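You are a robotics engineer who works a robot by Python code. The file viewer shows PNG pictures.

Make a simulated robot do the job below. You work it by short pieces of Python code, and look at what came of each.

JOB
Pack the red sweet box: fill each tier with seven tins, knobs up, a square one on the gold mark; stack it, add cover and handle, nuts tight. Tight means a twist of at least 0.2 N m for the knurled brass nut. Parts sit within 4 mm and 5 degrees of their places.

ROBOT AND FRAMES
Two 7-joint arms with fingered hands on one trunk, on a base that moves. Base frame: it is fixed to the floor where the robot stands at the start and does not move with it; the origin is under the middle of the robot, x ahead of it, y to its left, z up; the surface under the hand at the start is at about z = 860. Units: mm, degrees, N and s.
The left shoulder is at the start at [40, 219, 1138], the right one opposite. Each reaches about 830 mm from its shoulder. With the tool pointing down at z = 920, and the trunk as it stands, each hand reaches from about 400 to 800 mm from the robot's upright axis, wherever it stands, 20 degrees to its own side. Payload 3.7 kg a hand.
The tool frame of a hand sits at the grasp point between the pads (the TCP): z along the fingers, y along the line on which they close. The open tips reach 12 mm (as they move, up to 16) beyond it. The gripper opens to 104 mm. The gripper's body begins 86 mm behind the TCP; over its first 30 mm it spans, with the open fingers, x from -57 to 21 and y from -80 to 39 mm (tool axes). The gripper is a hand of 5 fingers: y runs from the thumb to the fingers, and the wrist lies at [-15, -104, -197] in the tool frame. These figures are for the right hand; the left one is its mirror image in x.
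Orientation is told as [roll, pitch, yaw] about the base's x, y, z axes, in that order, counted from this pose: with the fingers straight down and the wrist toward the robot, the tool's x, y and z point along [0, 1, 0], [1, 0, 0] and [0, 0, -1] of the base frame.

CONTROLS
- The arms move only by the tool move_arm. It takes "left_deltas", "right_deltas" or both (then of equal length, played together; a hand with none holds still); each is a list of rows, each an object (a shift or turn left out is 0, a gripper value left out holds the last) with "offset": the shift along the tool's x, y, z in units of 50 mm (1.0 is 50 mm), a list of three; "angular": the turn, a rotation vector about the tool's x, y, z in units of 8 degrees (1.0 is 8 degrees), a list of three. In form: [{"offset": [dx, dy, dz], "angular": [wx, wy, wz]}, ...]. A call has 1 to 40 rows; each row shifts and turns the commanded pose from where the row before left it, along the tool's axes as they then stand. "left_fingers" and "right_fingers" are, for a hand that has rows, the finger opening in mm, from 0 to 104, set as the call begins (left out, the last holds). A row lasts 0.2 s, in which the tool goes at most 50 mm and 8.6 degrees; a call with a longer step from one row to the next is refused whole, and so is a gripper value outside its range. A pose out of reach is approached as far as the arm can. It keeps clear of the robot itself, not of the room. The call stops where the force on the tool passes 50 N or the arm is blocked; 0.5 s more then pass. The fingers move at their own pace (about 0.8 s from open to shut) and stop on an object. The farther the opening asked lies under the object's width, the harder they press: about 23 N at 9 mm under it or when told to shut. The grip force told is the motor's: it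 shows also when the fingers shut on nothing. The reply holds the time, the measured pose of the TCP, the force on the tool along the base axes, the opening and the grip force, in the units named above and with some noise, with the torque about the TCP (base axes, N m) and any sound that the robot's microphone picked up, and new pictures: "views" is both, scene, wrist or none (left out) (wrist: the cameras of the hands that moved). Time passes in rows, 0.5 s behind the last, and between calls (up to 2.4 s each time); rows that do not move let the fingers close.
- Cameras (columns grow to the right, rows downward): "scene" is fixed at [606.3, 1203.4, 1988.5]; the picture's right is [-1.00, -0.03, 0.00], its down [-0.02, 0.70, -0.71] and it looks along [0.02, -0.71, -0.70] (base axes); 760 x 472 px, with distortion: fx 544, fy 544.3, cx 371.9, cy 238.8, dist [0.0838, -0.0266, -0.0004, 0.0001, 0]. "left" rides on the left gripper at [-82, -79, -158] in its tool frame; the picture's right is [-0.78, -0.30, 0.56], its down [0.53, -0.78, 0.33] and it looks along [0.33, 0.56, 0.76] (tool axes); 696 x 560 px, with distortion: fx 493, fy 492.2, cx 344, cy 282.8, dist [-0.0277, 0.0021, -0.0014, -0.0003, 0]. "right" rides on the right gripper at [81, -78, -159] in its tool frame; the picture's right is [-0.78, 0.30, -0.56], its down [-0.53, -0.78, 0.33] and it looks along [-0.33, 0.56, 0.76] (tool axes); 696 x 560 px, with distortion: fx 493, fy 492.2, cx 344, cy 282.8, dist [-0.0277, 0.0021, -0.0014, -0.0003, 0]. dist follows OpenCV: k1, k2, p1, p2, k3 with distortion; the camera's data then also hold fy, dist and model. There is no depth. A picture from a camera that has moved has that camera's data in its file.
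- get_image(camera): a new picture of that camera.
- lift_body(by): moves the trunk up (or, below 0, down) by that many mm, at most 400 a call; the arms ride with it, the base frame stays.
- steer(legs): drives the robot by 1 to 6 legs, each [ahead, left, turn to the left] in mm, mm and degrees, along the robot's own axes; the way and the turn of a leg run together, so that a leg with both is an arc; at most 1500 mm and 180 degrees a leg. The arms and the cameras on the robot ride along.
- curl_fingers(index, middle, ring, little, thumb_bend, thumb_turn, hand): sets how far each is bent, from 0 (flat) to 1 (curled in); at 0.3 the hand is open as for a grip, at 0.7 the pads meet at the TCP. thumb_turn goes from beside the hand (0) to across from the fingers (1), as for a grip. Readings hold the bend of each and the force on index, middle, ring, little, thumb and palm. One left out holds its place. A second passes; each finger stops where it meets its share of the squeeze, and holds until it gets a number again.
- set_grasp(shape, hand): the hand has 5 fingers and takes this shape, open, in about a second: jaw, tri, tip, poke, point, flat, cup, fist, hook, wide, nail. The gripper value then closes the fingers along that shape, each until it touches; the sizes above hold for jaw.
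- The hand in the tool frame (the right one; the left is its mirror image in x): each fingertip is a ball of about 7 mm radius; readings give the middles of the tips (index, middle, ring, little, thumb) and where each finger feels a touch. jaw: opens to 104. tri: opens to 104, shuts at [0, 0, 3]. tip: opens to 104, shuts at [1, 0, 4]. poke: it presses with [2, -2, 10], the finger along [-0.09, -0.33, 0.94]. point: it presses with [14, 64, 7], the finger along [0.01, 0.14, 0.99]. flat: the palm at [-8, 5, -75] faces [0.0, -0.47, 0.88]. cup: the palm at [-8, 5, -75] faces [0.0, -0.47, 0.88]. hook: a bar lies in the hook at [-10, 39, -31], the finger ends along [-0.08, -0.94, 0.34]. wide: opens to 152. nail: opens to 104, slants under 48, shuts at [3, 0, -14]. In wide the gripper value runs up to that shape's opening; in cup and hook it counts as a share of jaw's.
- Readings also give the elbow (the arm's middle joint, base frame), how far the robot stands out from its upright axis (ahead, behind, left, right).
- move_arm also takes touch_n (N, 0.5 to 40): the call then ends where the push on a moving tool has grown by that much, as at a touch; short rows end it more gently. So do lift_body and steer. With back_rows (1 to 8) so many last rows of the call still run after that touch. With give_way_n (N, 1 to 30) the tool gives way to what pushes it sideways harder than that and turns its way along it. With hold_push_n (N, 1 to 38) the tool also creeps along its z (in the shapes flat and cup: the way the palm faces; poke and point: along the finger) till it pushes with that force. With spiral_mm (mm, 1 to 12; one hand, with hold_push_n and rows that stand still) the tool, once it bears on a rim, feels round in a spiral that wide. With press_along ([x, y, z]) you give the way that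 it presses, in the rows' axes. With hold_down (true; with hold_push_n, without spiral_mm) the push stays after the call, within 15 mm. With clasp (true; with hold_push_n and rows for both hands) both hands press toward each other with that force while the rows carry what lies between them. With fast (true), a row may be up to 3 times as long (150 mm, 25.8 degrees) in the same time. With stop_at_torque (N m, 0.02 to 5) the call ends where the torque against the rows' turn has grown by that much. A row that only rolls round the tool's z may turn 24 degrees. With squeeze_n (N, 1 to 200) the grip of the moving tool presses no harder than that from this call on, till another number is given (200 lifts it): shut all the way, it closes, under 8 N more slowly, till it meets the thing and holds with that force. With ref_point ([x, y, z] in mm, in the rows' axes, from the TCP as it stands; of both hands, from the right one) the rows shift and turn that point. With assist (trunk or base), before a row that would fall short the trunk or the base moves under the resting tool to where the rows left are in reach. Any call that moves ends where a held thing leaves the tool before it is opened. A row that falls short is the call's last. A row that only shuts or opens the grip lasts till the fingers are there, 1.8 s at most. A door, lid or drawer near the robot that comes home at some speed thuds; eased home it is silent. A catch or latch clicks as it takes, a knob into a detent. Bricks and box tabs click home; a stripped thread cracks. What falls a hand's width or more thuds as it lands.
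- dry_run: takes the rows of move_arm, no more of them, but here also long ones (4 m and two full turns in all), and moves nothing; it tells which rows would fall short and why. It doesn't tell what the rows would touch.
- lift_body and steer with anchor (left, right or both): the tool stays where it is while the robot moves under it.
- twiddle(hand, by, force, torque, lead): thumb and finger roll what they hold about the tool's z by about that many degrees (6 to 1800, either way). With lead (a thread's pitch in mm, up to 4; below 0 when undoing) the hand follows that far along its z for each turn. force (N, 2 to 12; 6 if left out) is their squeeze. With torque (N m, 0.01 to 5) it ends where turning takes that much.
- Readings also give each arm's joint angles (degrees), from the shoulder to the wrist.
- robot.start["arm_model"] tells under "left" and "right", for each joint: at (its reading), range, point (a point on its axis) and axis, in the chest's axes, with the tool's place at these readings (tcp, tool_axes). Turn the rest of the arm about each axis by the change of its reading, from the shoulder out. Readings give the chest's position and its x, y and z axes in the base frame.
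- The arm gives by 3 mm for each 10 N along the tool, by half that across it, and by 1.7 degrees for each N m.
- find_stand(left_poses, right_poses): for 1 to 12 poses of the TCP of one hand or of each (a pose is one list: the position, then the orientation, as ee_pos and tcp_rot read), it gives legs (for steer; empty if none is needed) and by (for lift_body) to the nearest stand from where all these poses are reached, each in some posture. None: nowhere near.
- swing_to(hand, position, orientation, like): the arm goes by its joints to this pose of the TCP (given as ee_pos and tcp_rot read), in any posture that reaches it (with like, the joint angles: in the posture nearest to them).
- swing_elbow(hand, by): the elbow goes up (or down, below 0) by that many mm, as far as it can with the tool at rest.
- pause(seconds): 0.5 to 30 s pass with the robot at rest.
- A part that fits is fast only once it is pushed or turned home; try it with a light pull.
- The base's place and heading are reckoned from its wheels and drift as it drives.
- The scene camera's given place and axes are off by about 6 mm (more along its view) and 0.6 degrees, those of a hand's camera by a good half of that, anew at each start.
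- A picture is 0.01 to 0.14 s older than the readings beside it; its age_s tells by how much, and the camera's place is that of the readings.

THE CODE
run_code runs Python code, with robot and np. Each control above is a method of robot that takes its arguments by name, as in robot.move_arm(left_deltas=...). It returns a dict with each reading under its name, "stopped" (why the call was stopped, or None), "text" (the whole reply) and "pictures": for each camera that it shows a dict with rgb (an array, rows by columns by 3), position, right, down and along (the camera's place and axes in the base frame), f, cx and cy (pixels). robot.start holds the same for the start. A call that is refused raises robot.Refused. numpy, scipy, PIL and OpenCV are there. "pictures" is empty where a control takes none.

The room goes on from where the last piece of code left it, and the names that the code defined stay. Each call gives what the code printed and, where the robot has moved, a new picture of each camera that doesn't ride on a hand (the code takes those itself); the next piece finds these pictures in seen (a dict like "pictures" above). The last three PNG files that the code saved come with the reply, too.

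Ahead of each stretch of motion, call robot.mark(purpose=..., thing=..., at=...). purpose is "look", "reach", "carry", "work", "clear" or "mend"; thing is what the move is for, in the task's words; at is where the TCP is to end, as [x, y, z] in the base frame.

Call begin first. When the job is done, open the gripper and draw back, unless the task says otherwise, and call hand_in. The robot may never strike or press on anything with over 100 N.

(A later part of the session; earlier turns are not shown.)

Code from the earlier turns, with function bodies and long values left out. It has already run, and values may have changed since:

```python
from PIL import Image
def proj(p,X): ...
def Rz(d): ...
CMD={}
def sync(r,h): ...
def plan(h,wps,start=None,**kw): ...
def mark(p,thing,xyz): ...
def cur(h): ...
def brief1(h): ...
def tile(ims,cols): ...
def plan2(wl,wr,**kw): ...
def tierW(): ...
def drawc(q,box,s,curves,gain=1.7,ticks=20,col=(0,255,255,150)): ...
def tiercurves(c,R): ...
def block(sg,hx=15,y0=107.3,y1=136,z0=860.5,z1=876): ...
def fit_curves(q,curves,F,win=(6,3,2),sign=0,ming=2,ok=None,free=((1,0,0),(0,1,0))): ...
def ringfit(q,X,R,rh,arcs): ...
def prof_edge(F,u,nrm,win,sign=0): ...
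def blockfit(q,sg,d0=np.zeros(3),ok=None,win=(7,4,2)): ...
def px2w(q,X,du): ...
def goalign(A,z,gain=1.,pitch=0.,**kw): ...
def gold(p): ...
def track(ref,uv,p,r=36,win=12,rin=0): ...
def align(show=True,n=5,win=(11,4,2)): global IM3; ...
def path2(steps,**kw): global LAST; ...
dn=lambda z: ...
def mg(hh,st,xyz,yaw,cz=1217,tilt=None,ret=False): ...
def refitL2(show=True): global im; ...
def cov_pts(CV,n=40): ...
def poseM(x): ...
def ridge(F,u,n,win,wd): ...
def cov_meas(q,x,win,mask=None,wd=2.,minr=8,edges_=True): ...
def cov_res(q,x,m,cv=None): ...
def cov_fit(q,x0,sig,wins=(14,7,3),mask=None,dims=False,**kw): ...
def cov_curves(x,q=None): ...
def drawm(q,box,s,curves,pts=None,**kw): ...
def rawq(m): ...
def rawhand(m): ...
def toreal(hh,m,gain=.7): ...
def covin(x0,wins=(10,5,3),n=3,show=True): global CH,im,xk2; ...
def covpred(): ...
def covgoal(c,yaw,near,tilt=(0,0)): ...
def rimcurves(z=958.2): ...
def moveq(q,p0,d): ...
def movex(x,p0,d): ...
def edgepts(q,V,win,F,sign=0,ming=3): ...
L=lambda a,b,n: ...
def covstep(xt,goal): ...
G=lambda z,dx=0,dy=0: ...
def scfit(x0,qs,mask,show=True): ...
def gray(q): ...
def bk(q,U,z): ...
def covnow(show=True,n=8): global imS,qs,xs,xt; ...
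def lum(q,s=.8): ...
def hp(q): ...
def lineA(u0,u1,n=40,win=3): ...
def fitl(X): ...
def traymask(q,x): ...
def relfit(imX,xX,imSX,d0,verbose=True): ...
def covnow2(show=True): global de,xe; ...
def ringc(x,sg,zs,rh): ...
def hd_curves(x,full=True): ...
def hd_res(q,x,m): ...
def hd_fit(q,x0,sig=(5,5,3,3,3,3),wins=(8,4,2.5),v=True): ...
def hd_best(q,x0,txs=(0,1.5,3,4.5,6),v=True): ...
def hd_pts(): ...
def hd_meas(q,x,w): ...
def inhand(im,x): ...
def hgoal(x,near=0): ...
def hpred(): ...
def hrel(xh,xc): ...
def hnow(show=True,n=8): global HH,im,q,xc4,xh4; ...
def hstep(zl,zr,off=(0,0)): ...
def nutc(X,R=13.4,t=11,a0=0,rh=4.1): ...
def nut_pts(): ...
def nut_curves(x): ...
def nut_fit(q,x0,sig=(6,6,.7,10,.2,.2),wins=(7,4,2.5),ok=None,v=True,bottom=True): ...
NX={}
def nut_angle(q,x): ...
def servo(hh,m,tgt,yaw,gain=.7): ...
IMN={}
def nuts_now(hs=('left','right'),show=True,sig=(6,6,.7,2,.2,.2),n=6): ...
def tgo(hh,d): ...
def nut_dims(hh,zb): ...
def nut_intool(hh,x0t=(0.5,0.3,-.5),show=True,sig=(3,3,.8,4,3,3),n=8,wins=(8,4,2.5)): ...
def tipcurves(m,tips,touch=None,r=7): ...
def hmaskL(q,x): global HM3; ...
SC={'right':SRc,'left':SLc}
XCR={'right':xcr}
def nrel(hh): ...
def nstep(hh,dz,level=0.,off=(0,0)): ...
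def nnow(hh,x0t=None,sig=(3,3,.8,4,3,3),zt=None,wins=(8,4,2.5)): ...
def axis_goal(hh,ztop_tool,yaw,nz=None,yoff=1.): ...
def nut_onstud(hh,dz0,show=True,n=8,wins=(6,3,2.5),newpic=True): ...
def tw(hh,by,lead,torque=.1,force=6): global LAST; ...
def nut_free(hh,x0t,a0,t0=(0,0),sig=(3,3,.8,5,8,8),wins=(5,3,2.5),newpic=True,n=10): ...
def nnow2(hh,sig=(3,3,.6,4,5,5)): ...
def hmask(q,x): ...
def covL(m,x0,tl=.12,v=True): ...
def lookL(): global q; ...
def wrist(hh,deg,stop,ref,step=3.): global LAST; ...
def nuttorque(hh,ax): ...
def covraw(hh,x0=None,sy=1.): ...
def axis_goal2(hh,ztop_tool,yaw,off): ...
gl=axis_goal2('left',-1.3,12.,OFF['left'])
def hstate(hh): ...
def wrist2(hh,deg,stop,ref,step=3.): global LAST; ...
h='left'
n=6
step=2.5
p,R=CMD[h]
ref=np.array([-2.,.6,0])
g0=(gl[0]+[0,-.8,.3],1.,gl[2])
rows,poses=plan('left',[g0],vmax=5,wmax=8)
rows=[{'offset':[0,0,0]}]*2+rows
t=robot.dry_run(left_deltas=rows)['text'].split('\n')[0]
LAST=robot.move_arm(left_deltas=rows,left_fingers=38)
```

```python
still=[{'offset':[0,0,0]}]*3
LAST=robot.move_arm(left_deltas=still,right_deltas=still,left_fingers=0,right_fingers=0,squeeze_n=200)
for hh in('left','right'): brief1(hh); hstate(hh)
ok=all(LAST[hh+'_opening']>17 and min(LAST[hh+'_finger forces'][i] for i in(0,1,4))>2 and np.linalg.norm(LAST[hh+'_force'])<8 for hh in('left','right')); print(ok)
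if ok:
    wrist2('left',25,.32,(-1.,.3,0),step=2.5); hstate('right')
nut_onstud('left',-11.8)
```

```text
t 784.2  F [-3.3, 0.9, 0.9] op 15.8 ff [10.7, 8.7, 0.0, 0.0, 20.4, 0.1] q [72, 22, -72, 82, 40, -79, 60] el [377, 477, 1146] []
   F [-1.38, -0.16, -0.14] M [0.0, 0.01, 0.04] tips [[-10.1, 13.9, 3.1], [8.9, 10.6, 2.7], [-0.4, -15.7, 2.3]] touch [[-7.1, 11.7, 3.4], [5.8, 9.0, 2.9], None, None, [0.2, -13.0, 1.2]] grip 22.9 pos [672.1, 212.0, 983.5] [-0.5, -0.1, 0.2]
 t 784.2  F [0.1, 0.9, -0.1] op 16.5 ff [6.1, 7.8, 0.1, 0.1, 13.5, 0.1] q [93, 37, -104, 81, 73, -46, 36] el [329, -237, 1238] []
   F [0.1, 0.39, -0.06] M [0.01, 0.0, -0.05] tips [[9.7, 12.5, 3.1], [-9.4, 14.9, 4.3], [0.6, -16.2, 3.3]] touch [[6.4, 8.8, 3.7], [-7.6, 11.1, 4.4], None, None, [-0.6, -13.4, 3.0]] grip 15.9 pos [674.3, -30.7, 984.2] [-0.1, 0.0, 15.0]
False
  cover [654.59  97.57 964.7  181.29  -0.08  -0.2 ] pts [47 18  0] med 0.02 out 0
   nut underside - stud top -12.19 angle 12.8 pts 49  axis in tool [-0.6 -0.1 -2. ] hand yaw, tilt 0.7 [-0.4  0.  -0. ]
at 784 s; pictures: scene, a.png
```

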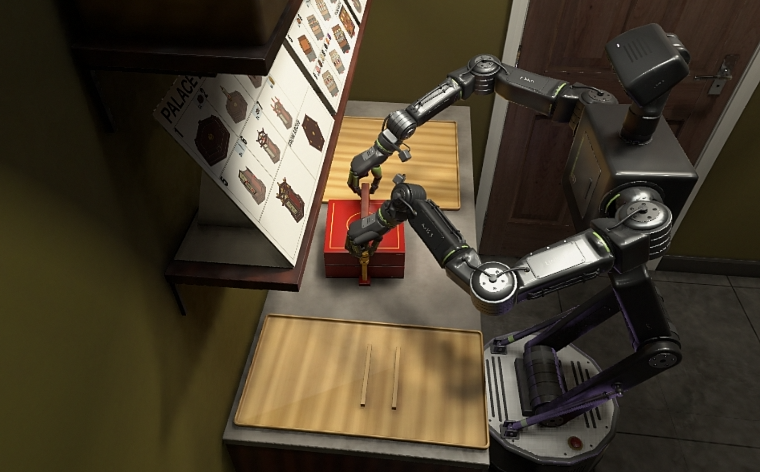

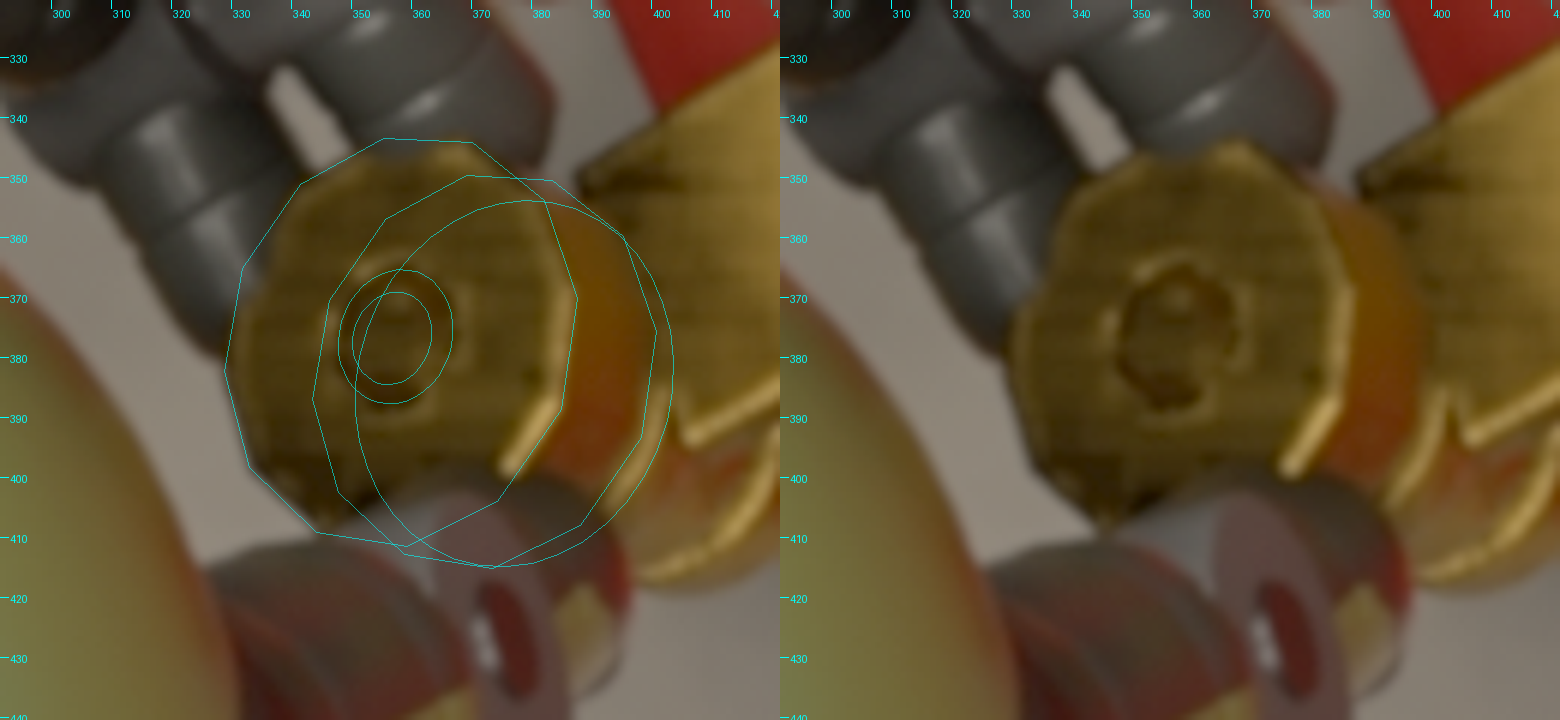

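```python
wrist2('left',25,.3,(-1.,.3,0),step=2.5); brief1('right'); hstate('right')
nut_onstud('left',-11.8)
```

```text
t 787.6  F [-3.5, 1.1, 0.2] op 15.4 ff [10.9, 15.5, 0.0, 0.0, 22.8, 0.0] q [73, 27, -71, 82, 53, -66, 33] el [366, 501, 1148] []
   stopped: None
   F None M [0.0, 0.0, 0.27] tips [[-9.2, 14.1, 4.0], [8.9, 10.6, 2.7], [-2.1, -16.3, 1.8]] touch [[-7.0, 11.5, 3.4], [6.3, 9.5, 2.8], None, None, [-1.3, -13.5, 2.3]] grip 22.6 pos [672.1, 212.7, 985.0] [-0.1, -0.5, -24.0]
   torque on nut 0.274
 t 787.6  F [-0.1, 1.1, -0.3] op 16.4 ff [6.3, 8.1, 0.0, 0.1, 14.1, 0.0] q [93, 37, -104, 81, 73, -46, 36] el [328, -237, 1238] []
   F None M [0.0, -0.03, -0.06] tips [[9.7, 12.5, 3.1], [-8.7, 13.9, 4.4], [-1.0, -18.0, 3.4]] touch [[7.3, 8.6, 4.2], [-8.4, 11.7, 3.9], None, None, [-1.1, -12.9, 2.7]] grip 16.3 pos [674.7, -30.7, 984.3] [-0.1, 0.0, 15.0]
  cover [655.19  98.5  964.89 181.3   -0.17  -0.1 ] pts [20 44  0] med 0.04 out 0
   nut underside - stud top -11.86 angle -1.1 pts 43  axis in tool [-1.4  0.9 -1.9] hand yaw, tilt -23.4 [-0.1 -0.4 -0. ]
at 788 s; pictures: scene, a.png
```

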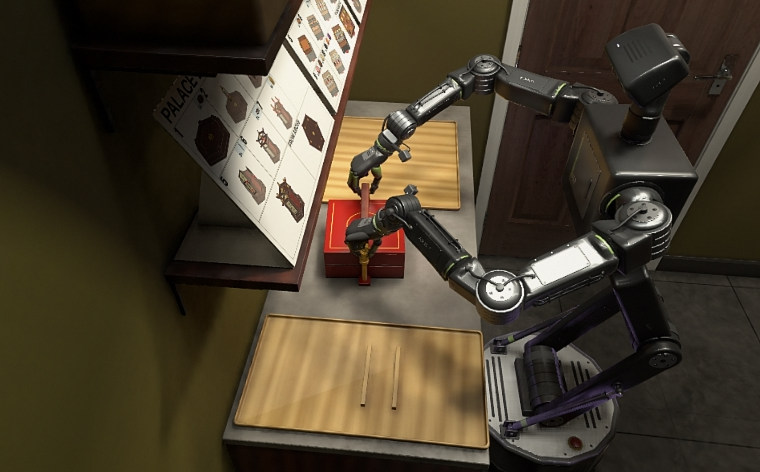

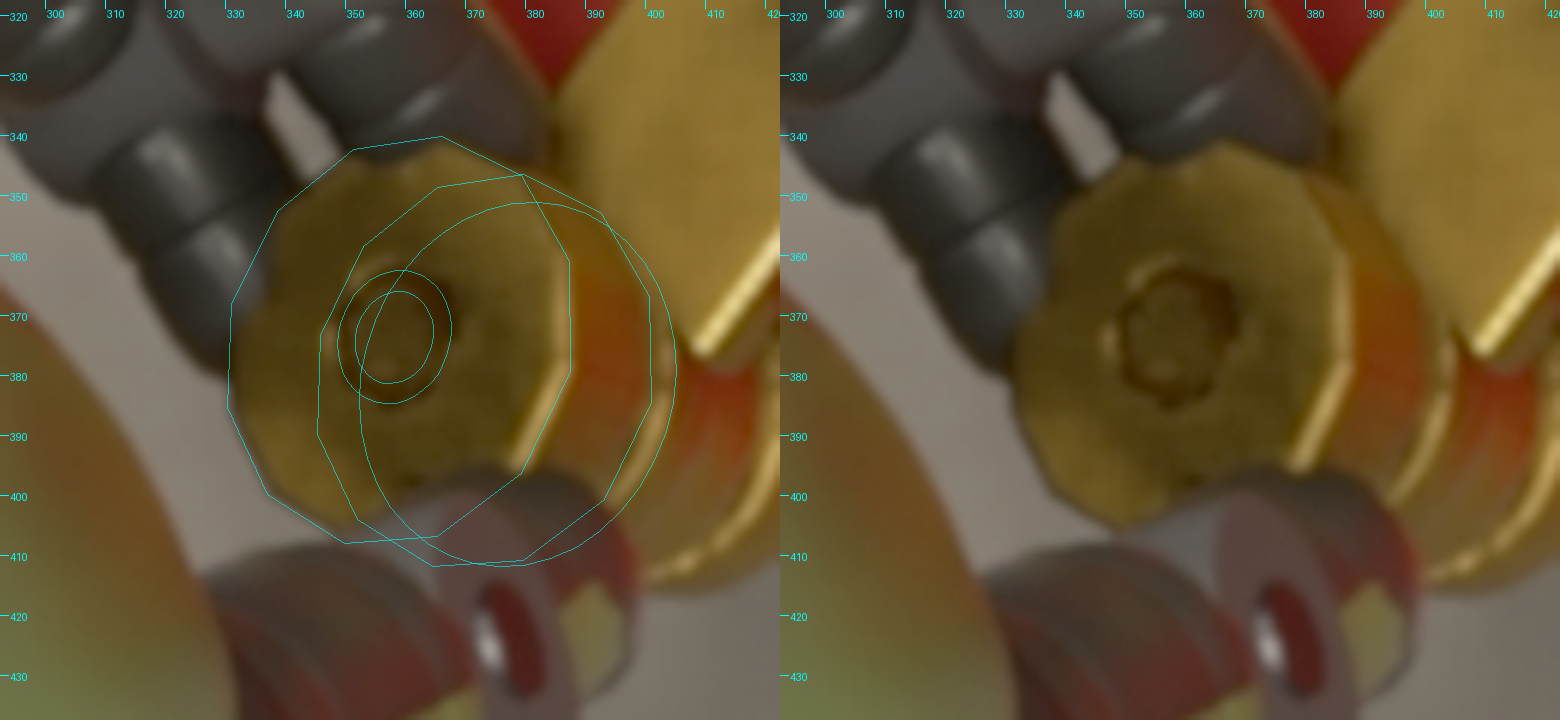

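```python
h='right'
mark('work','check that the right knurled brass nut is still tight',cur(h)[0])
n=8; step=2.5; p,R=CMD[h]; ref=np.array([-1.,0,0])
LAST=robot.move_arm(right_deltas=[{'angular':[0,0,step/8]}]*n,right_fingers=0,squeeze_n=200,stop_at_torque=.35,ref_point=ref.tolist())
if LAST['stopped']: sync(LAST,h)
else:
    R2=R@Rz(step*n); CMD[h]=(p+R@ref-R2@ref,R2)
print('stopped:',LAST['stopped'])
for hh in('right','left'): brief1(hh); hstate(hh); print('   torque',nuttorque(hh,(-1,.3)))
nut_onstud('left',-11.8,show=False); nut_onstud('right',-11)
```

```text
stopped: None
 t 789.6  F [-1.0, 2.6, -0.3] op 14.0 ff [10.8, 11.4, 0.0, 0.1, 20.2, 0.1] q [94, 34, -104, 84, 61, -57, 64] el [336, -227, 1242] []
   F None M [-0.01, -0.03, 0.13] tips [[9.1, 9.8, 2.4], [-11.7, 16.3, 3.8], [-4.4, -17.0, 1.7]] touch [[6.5, 6.8, 3.3], [-8.7, 11.8, 3.8], None, None, [-4.1, -12.5, 2.2]] grip 22.6 pos [675.1, -29.8, 983.8] [0.0, 0.0, -4.2]
   torque 0.13
 t 789.6  F [9.3, -2.8, 0.2] op 2.1 ff [12.6, 0.0, 0.0, 0.1, 0.0, 0.0] q [73, 26, -71, 81, 54, -65, 32] el [371, 502, 1148] []
   F None M [0.02, -0.09, 0.04] tips [[-9.0, 10.3, 4.9], [12.3, 8.0, 5.1], [11.4, 4.0, -4.5]] touch [[-6.8, 7.8, 5.3], None, None, None, None] grip 23.0 pos [677.8, 211.6, 986.8] [-0.2, -0.7, -24.7]
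   torque 0.03
  cover [655.94  98.88 965.12 181.41  -0.1   -0.04] pts [50 40  0] med 0.04 out 0
   nut underside - stud top -11.99 angle 1.0 pts 55  axis in tool [-2.4 -4.1  1.2] hand yaw, tilt -23.8 [-0.1 -0.7  0. ]
  cover [654.18  97.83 964.33 181.32   0.05  -0.05] pts [45 17  0] med 0.01 out 0
   nut underside - stud top -11.18 angle 6.0 pts 48  axis in tool [-4.  -0.2 -1.7] hand yaw, tilt -3.4 [ 0.1 -0.  -0. ]
at 790 s; pictures: scene, a.png
```

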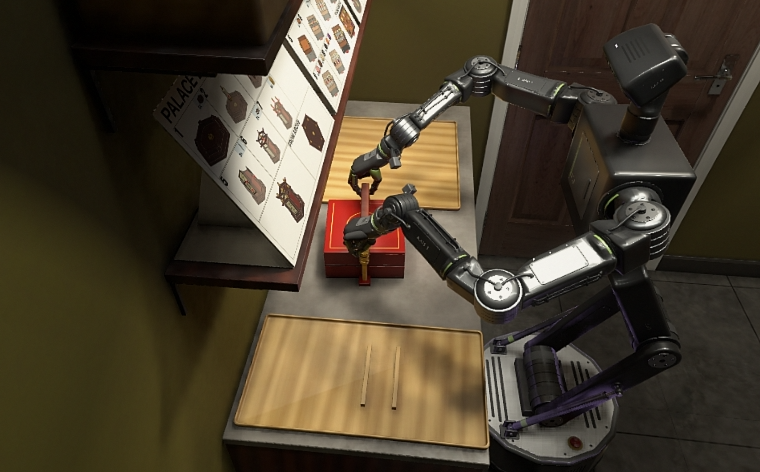

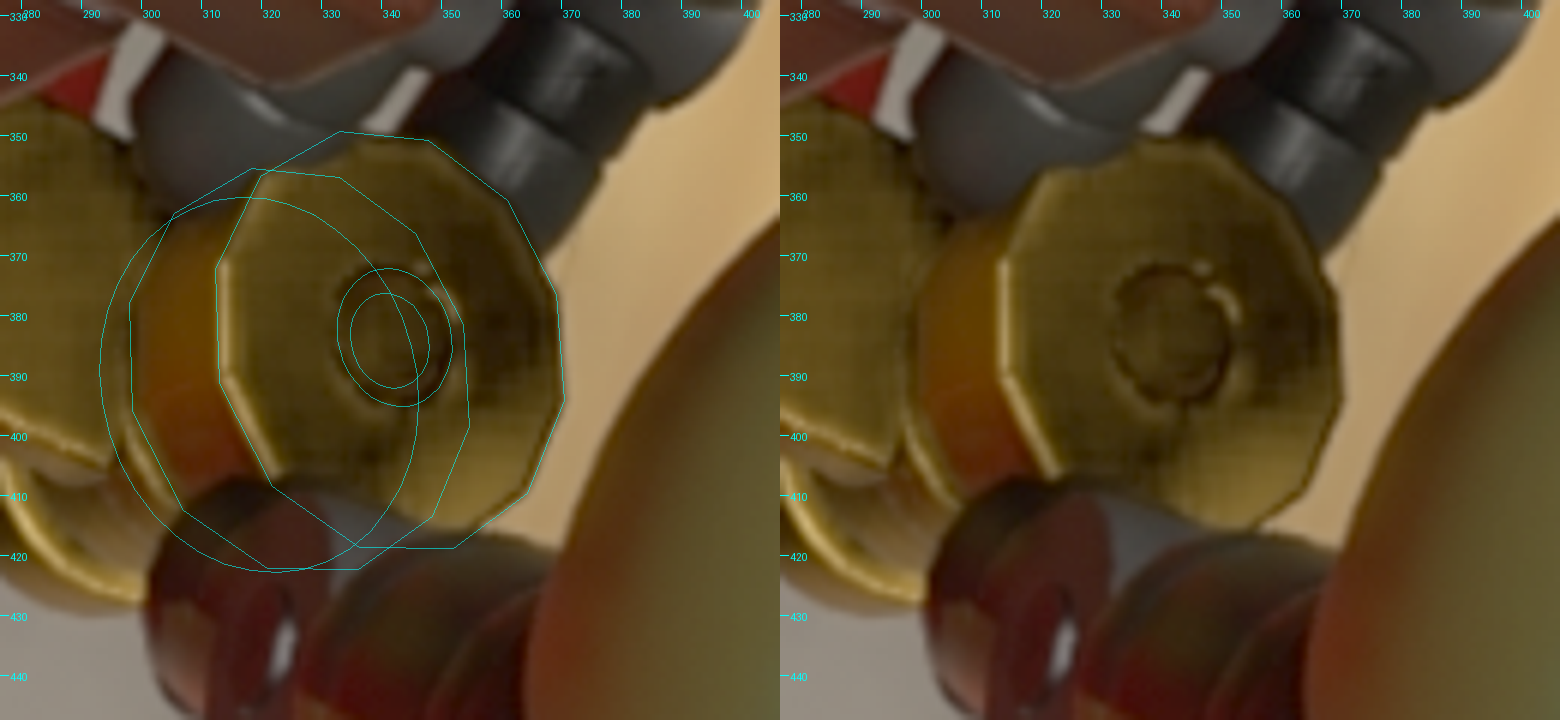

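```python
h='right'
n=8; step=2.5; p,R=CMD[h]; ref=np.array([-2.,0,0])
dl=np.array([[.3,2,-1],[.5,3,-2.5],[.4,2,-4],[.3,1,-5],[0,0,-5],[0,0,-4],[0,0,-3],[0,0,-1.5]])
rowsL=[{'offset':(d/50).tolist()} for d in dl]
# turn about the nut's axis, written as shifts so that the left rows stay plain
Rs=Rz(step); rowsR=[{'offset':((ref-Rs@ref)/50).tolist(),'angular':[0,0,step/8]}]*n
LAST=robot.move_arm(left_deltas=rowsL,right_deltas=rowsR,stop_at_torque=.2)
if LAST['stopped']: sync(LAST,'left'); sync(LAST,'right')
else:
    R2=R@Rz(step*n); CMD[h]=(p+R@ref-R2@ref,R2); pl,Rl=CMD['left']; CMD['left']=(pl+Rl@dl.sum(0),Rl)
print('stopped:',LAST['stopped'])
for hh in('right','left'): brief1(hh); hstate(hh); print('   torque',nuttorque(hh,(-4,0)))
nut_onstud('left',-11.8,show=False); nut_onstud('right',-11)
```

```text
stopped: stopped in row 5 (left hand): the held thing left the tool; the commanded pose is now the measured one
 t 791.0 STOP stopped in row 5 (left hand): the held thing left the tool; the commanded pose is now the  F [-1.2, -1.1, 0.3] op 13.1 ff [16.5, 16.3, 0.0, 0.0, 22.2, 0.0] q [95, 32, -106, 84, 59, -62, 74] el [342, -214, 1243] []
   F None M [0.02, -0.04, 0.11] tips [[11.1, 10.7, 5.3], [-7.2, 15.9, 4.3], [-2.2, -16.3, 3.1]] touch [[8.0, 8.8, 4.2], [-4.4, 12.4, 3.8], None, None, [-2.6, -12.0, 2.2]] grip 22.2 pos [674.3, -31.6, 983.4] [0.3, -0.2, -13.0]
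   torque 0.114
 t 791.0 STOP stopped in row 5 (left hand): the held thing left the tool; the commanded pose is now the  F [0.2, 0.4, 0.2] op 0.0 ff [0.1, 0.1, 0.0, 0.1, 0.0, 0.1] q [74, 25, -70, 79, 55, -66, 30] el [377, 491, 1153] []
   F None M [-0.01, 0.0, 0.0] tips [[-4.3, -7.4, -1.3], [6.7, 8.8, 5.7], [7.2, 5.3, -3.0]] touch None grip 22.7 pos [681.8, 207.9, 997.1] [-0.4, -0.5, -24.8]
   torque -0.0
  cover [654.54  97.77 964.94 181.27  -0.14  -0.01] pts [53 41  0] med 0.03 out 0
   nut underside - stud top -11.7 angle 0.1 pts 39  axis in tool [ 0.9 -8.6 10.7] hand yaw, tilt -24.2 [-0.3 -0.4  0. ]
  cover [654.93  98.49 965.13 181.32  -0.01  -0.13] pts [42 14  0] med 0.03 out 0
   nut underside - stud top -11.53 angle 5.0 pts 44  axis in tool [-0.9  0.1 -1.4] hand yaw, tilt -12.4 [ 0.3 -0.2 -0. ]
at 791 s; pictures: scene, a.png
```

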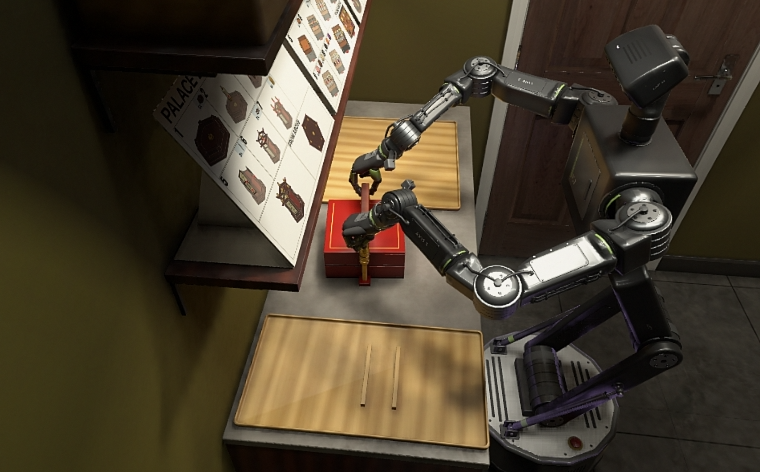

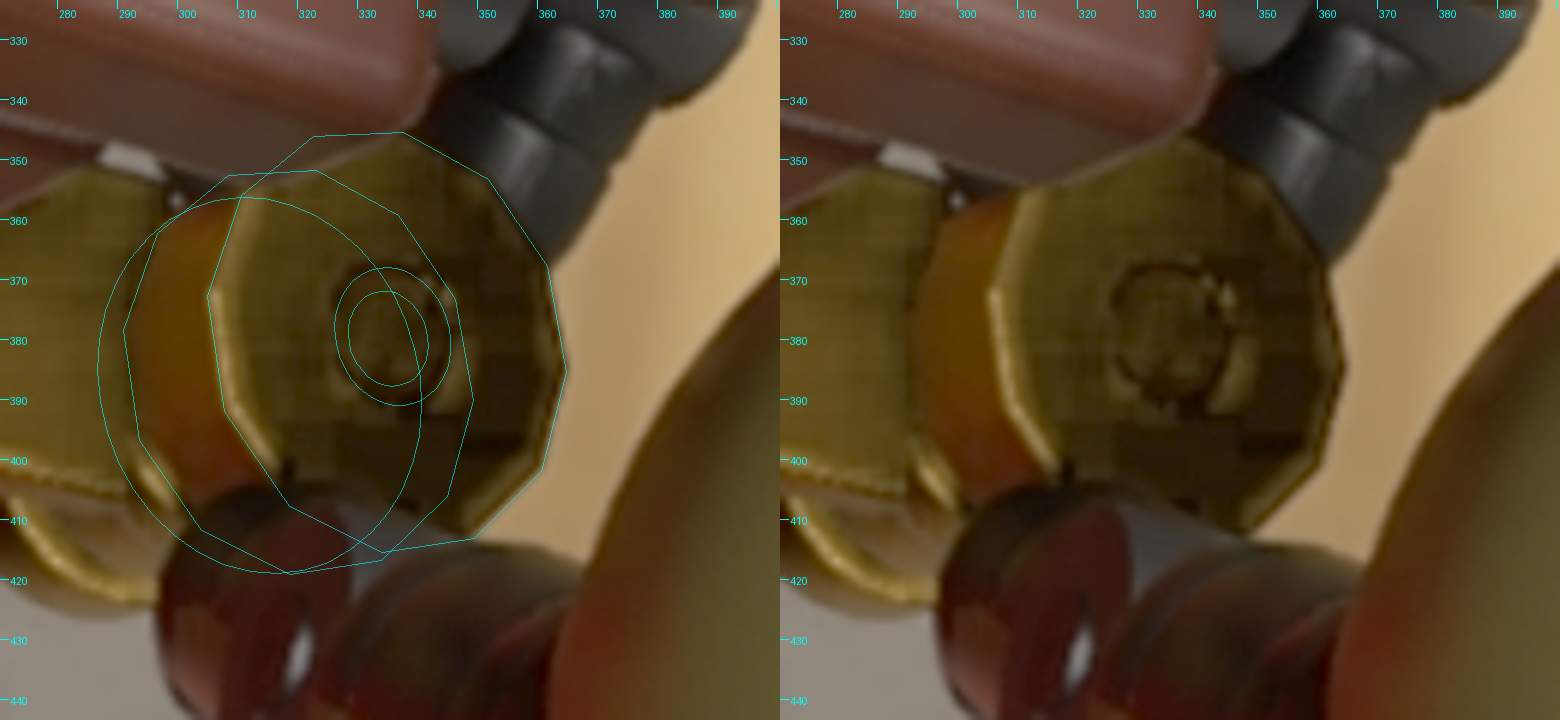

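```python
wrist2('right',14,.19,(-.9,.1,0),step=2.)
nut_onstud('right',-11)
```

```text
t 793.7  F [9.3, -1.9, 0.1] op 7.4 ff [0.0, 7.8, 0.0, 0.0, 0.1, 0.0] q [94, 28, -105, 81, 57, -72, 87] el [354, -197, 1239] []
   stopped: None
   F None M [-0.02, 0.0, 0.05] tips [[7.1, 7.8, 3.2], [-11.1, 7.3, 1.5], [12.6, 3.3, -3.5]] touch [None, [-8.4, 3.9, 2.5], None, None, None] grip 23.3 pos [678.3, -34.2, 985.2] [0.5, -0.4, -27.3]
   torque on nut 0.042
  cover [653.44  98.18 965.34 180.19  -0.04   0.06] pts [36 14  0] med 0.04 out 0
   nut underside - stud top -11.43 angle -3.6 pts 15  axis in tool [-3.9 -8.9 -0.4] hand yaw, tilt -26.6 [ 0.6 -0.4  0. ]
at 794 s; pictures: scene, a.png
```

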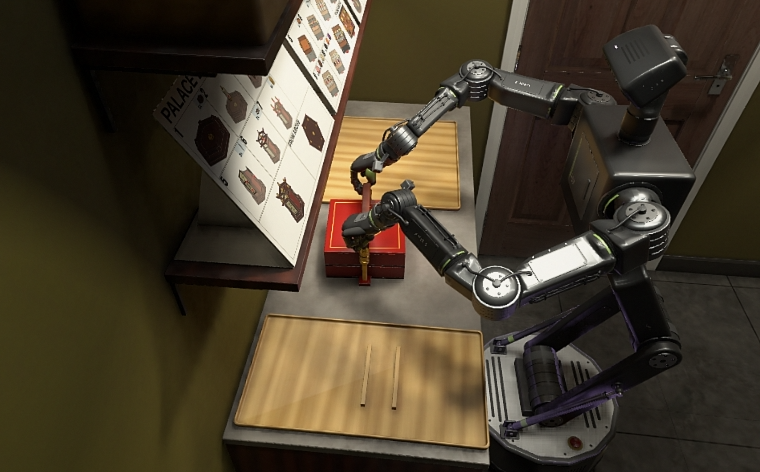

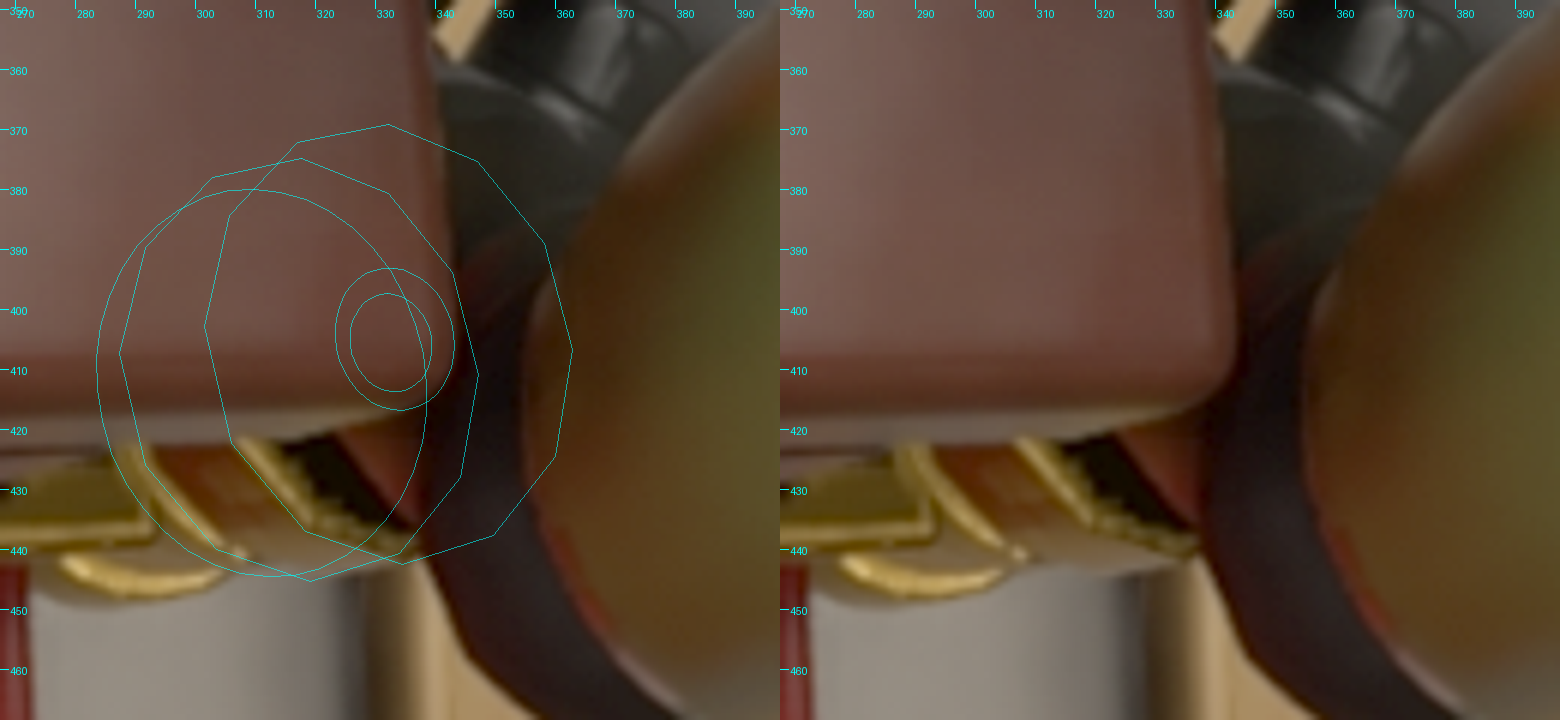

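```python
h='right'
mark('clear','right knurled brass nut',cur(h)[0]+[5,-5,22])
p,R=CMD[h]
dl=np.array([[-.7,2,-1.5],[-1,3,-4],[-.8,2,-6],[-.5,0,-6],[0,0,-4]])
LAST=robot.move_arm(right_deltas=[{'offset':(d/50).tolist()} for d in dl],squeeze_n=3)
if LAST['stopped']: sync(LAST,h)
else: CMD[h]=(p+R@dl.sum(0),R)
brief1(h); hstate(h)
nut_onstud('left',-11.8); Image.open('/tmp/a.png').save('/tmp/left.png'); nut_onstud('right',-11)
```

```text
t 795.2 STOP stopped in row 5 (right hand): the held thing left the tool; the commanded pose is now the F [0.7, 0.9, 0.3] op 2.4 ff [0.0, 0.0, 0.1, 0.1, 0.0, 0.0] q [96, 28, -105, 80, 59, -72, 84] el [351, -196, 1254] []
   F None M [-0.02, -0.01, -0.02] tips [[7.6, 3.5, 4.4], [-10.0, 3.7, 1.7], [1.6, -6.7, 2.1]] touch None grip 3.9 pos [679.2, -36.1, 1000.9] [0.3, -0.2, -27.0]
  cover [652.42  97.74 963.9  180.14  -0.02  -0.07] pts [54 38  0] med 0.04 out 0
   nut underside - stud top -11.96 angle -0.4 pts 38  axis in tool [ 0.4 -8.5  9.8] hand yaw, tilt -24.2 [-0.5 -0.3 -0. ]
  cover [652.04  98.13 964.58 180.13   0.02   0.01] pts [37 14  0] med 0.04 out 0
   nut underside - stud top -16.93 angle 17.1 pts 22  axis in tool [ -2.5 -12.   21.6] hand yaw, tilt -26.3 [ 0.4 -0.2 -0. ]
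at 795 s; pictures: scene, left.png, a.png
```

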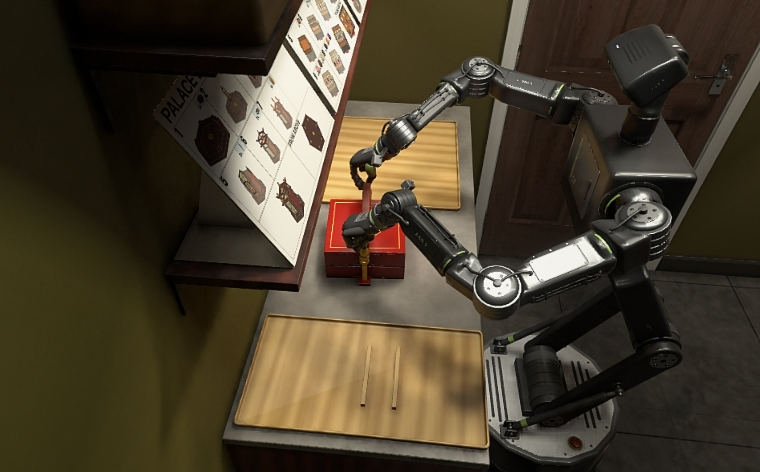

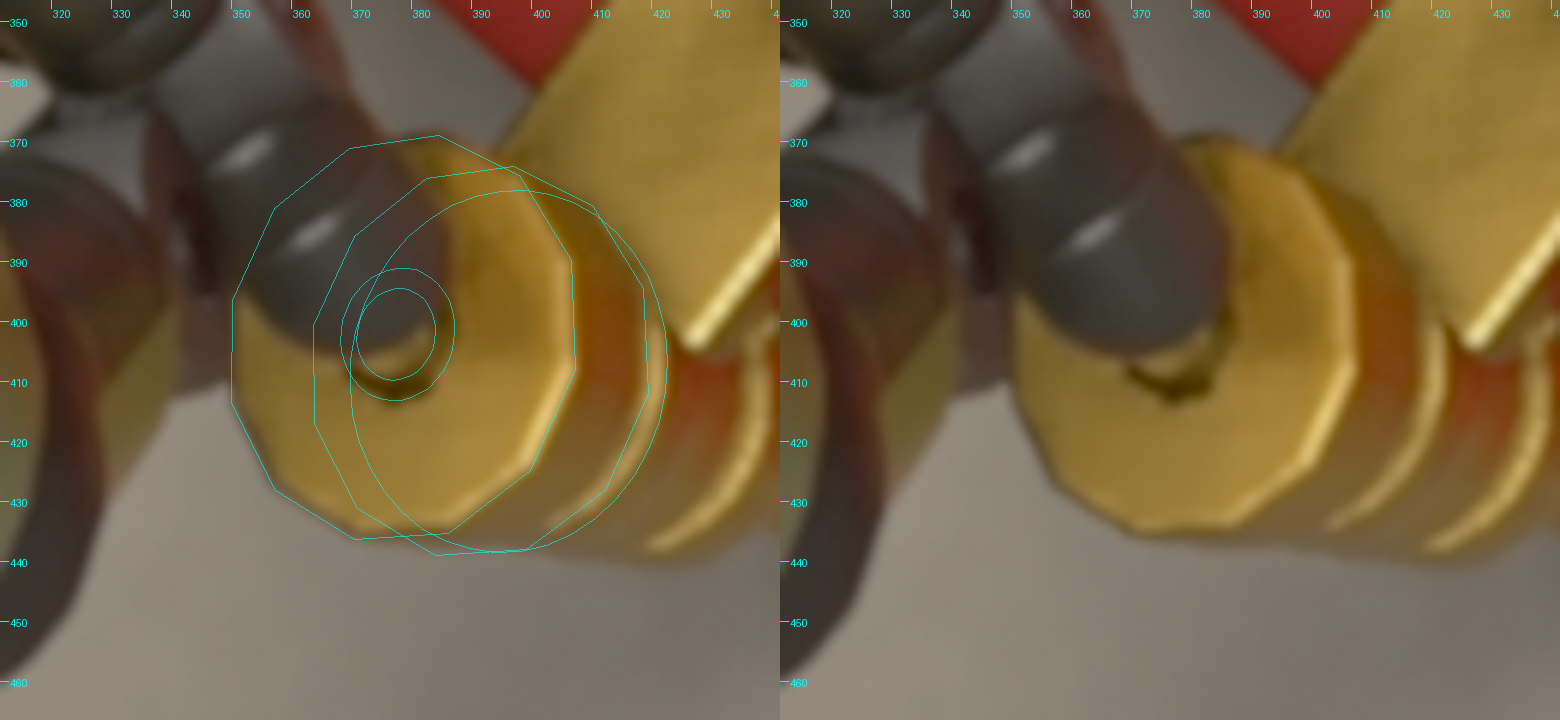

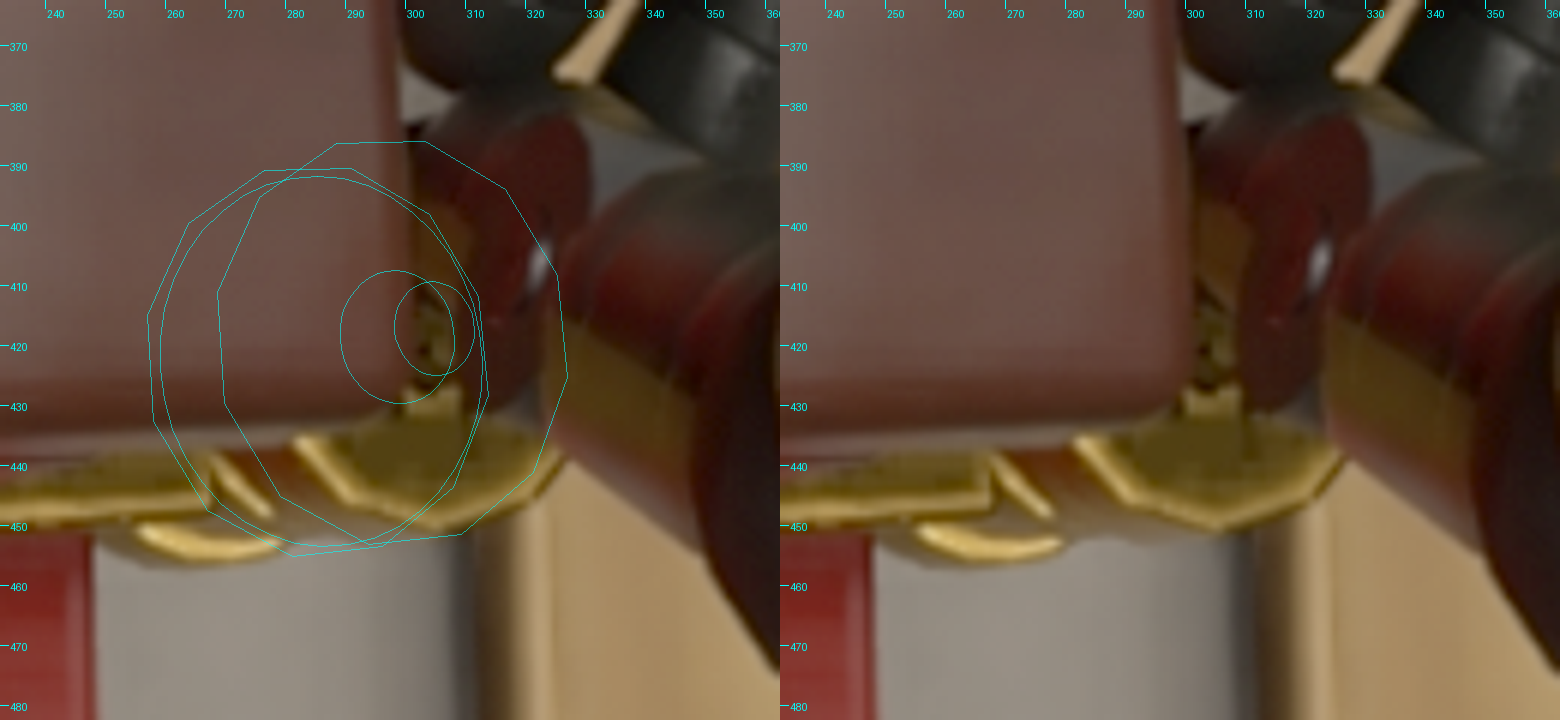

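```python
qq=rawq(IMN['right']); Rc,c=poseM(XCR['right']); S=c+Rc@SC['right']
from scipy.optimize import least_squares as lsq
def backp(q,u,z):
    s=lsq(lambda xy:proj(q,np.array([[xy[0],xy[1],z]]))[0]-u,S[:2]); return s.x
for u in([290.3,446.3],[304.7,450.8],[320.3,446.7]):
    d=backp(qq,np.array(u),S[2]+.9)-S[:2]; print(np.linalg.norm(d).round(2),(np.degrees(np.arctan2(d[1],d[0]))%30).round(1))
ims=[]
for ang in(-3,4.5):
    x=np.r_[S[:2],S[2]+.9,ang,0,0]; ims.append(drawc(qq,(255,400,345,470),9,nut_curves(x),ticks=10,gain=1.6))
tile(ims,2).save('/tmp/a.png')
```

```text
13.11 24.7
12.72 23.2
12.74 25.8
at 795 s; pictures: a.png
```

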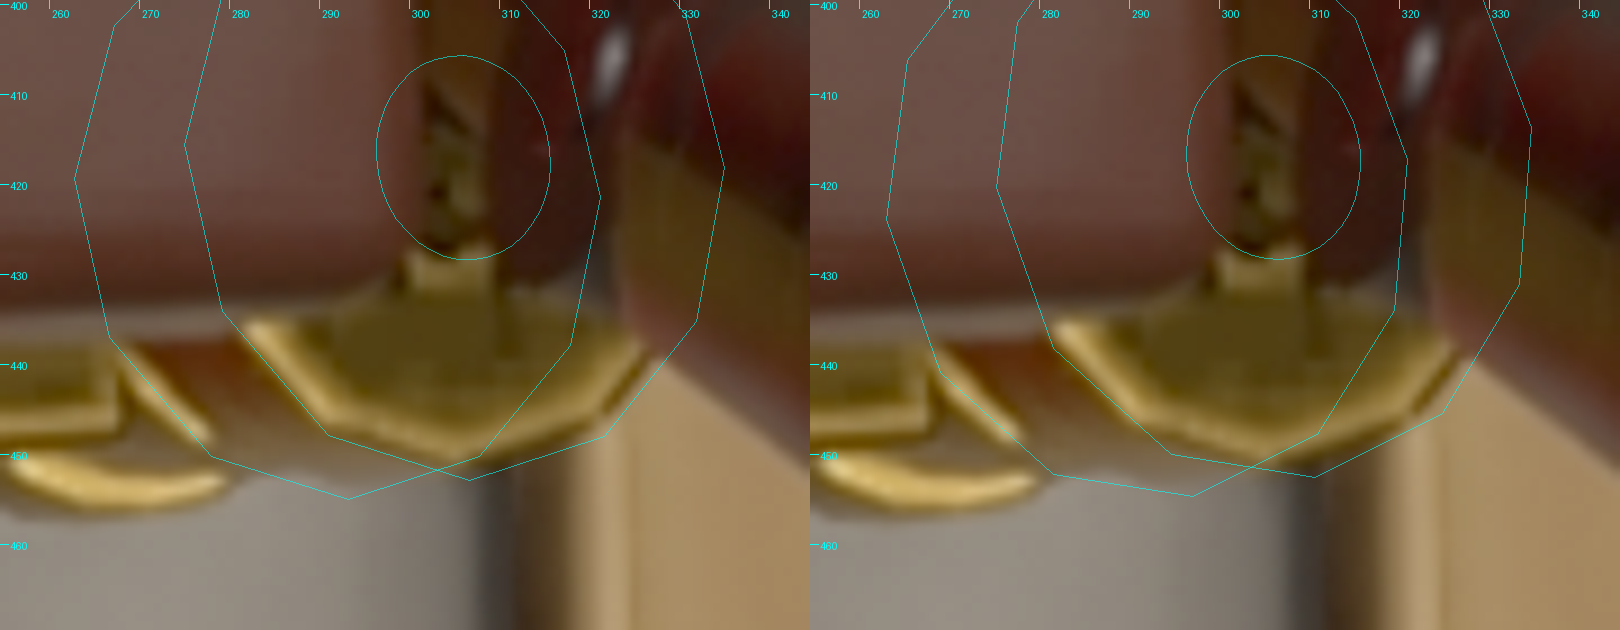

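```python
NX['right']=np.r_[S[:2],S[2]+.9,-4.5,0,0]
g=axis_goal2('right',-.6,13.,(0,0)); print(g,cur('right'),cur('left'))
pl,yl,tl_=cur('left')
wl=[(pl+[-2,3,14],yl,tl_),(pl+[-25,30,40],yl+12,np.zeros(3))]
wr=[(np.r_[g[0][:2],1001.5],6.,g[2]),g]
a,P=plan2(wl,wr,vmax=7,wmax=8,rad=4)
t=robot.dry_run(**a)['text'].split('\n')[0]; print(len(a['right_deltas']),t); assert 'every row' in t
mark('reach','right knurled brass nut, to check its twist',g[0])
LAST=robot.move_arm(**a,right_fingers=40,squeeze_n=200)
for hh in P:
    if LAST['stopped']: sync(LAST,hh)
    else: CMD[hh]=P[hh][-1]
    brief1(hh); hstate(hh)
nut_onstud('right',-11)
```

```text
(array([650.23249545, -23.26656738, 984.51045502]), np.float64(12.98353287095885), array([-0.08370848,  0.0496086 ,  0.        ])) (array([ 662.00545012,  -26.4177583 , 1000.9       ]), np.float64(-26.35474880817303), array([ 0.29999878, -0.20000091,  0.        ])) (array([661.85970436, 217.59605024, 997.1       ]), np.float64(-24.157017756093513), array([-0.39998985, -0.50000406,  0.        ]))
10 every row is in reach
 t 797.7  F [-0.2, 0.2, -0.3] op 0.0 ff [0.0, 0.1, 0.1, 0.1, 0.0, 0.0] q [77, 30, -69, 90, 52, -78, 46] el [364, 520, 1167] []
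   F None M [-0.02, 0.03, 0.01] tips [[-4.3, -7.4, -1.3], [6.7, 8.8, 5.7], [7.2, 5.3, -3.0]] touch None grip 22.8 pos [656.5, 238.9, 1035.7] [-0.3, 0.0, -12.5]
 t 797.7  F [-0.5, 0.7, 0.7] op 40.9 ff [0.1, 0.0, 0.0, 0.0, 0.1, 0.1] q [94, 38, -104, 84, 70, -48, 41] el [320, -242, 1238] []
   F None M [0.01, 0.02, -0.01] tips [[9.0, 27.0, 4.0], [-8.9, 26.7, 4.1], [0.2, -28.8, 2.9]] touch None grip 0.0 pos [668.4, -34.1, 985.2] [-0.3, -0.1, 12.3]
  cover [653.76 100.71 965.47 180.2    0.04  -0.07] pts [49 23  0] med 0.03 out 0
   nut underside - stud top -10.79 angle -2.4 pts 48  axis in tool [ 0.8  1.2 -0.5] hand yaw, tilt 13.0 [-0.3 -0.  -0. ]
at 798 s; pictures: scene, a.png
```

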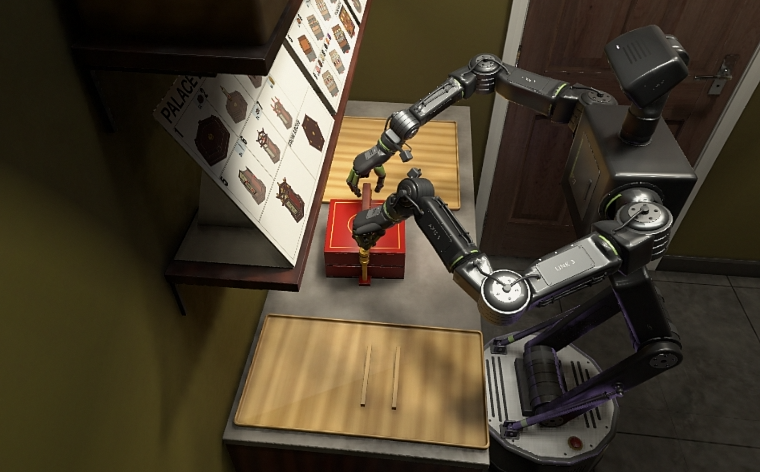

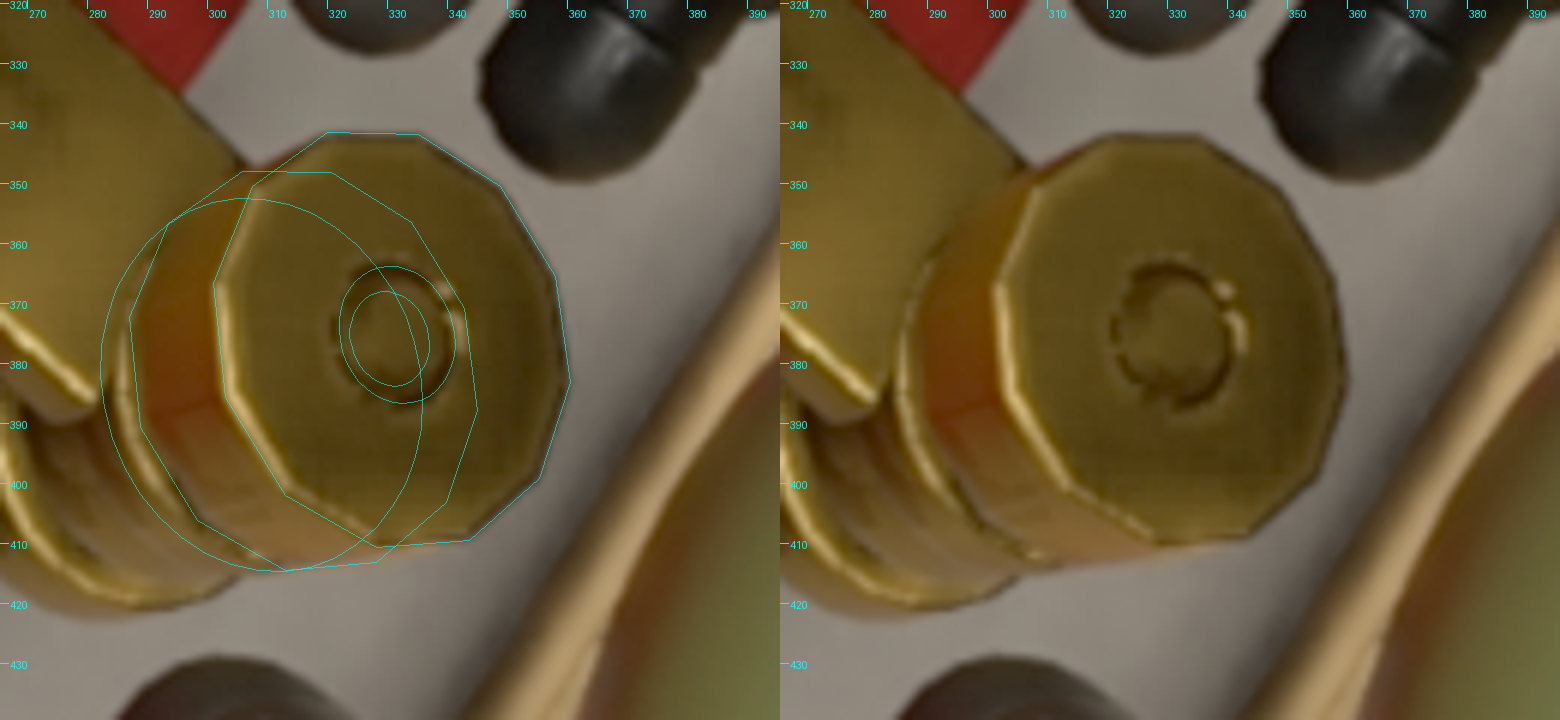

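```python
h='right'
mark('work','check that the right knurled brass nut is tight',cur(h)[0])
p,R=CMD[h]; d=np.array([.6,1.,.8])
LAST=robot.move_arm(right_deltas=[{'offset':(d/50).tolist()}]+[{'offset':[0,0,0]}]*2,right_fingers=0,squeeze_n=200); CMD[h]=(p+R@d,R)
brief1(h); hstate(h)
if min(LAST[h+'_finger forces'][i] for i in(0,1,4))>2 and np.linalg.norm(LAST[h+'_force'])<8:
    wrist2('right',20,.3,(0.,.3,0),step=2.5)
    TQ=nuttorque(h,(0,.3))
    if LAST[h+'_finger forces'][4]>5 and TQ>.23:
        LAST=robot.move_arm(right_deltas=[{'offset':[0,0,0]}]*1,right_fingers=42); brief1(h); hstate(h)
nut_onstud('right',-11)
```

```text
t 798.7  F [0.9, 0.4, -0.2] op 22.9 ff [1.2, 0.4, 0.0, 0.1, 0.4, 0.0] q [94, 38, -104, 83, 70, -48, 41] el [323, -241, 1238] []
   F [0.21, 0.18, -0.01] M [-0.02, -0.01, -0.04] tips [[9.2, 15.3, 3.6], [-8.7, 17.6, 4.8], [0.3, -20.9, 3.2]] touch [[6.5, 11.0, 4.2], [-5.7, 10.9, 4.3], None, None, [0.2, -13.3, 2.3]] grip 0.0 pos [669.6, -33.4, 984.4] [-0.4, 0.0, 12.2]
  cover [652.89  99.42 964.99 180.23   0.17  -0.11] pts [22 26  0] med 0.03 out 0
   nut underside - stud top -11.5 angle -2.5 pts 46  axis in tool [-0.   0.4 -0.5] hand yaw, tilt 12.9 [-0.3  0.1 -0. ]
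at 799 s; pictures: scene, a.png
```

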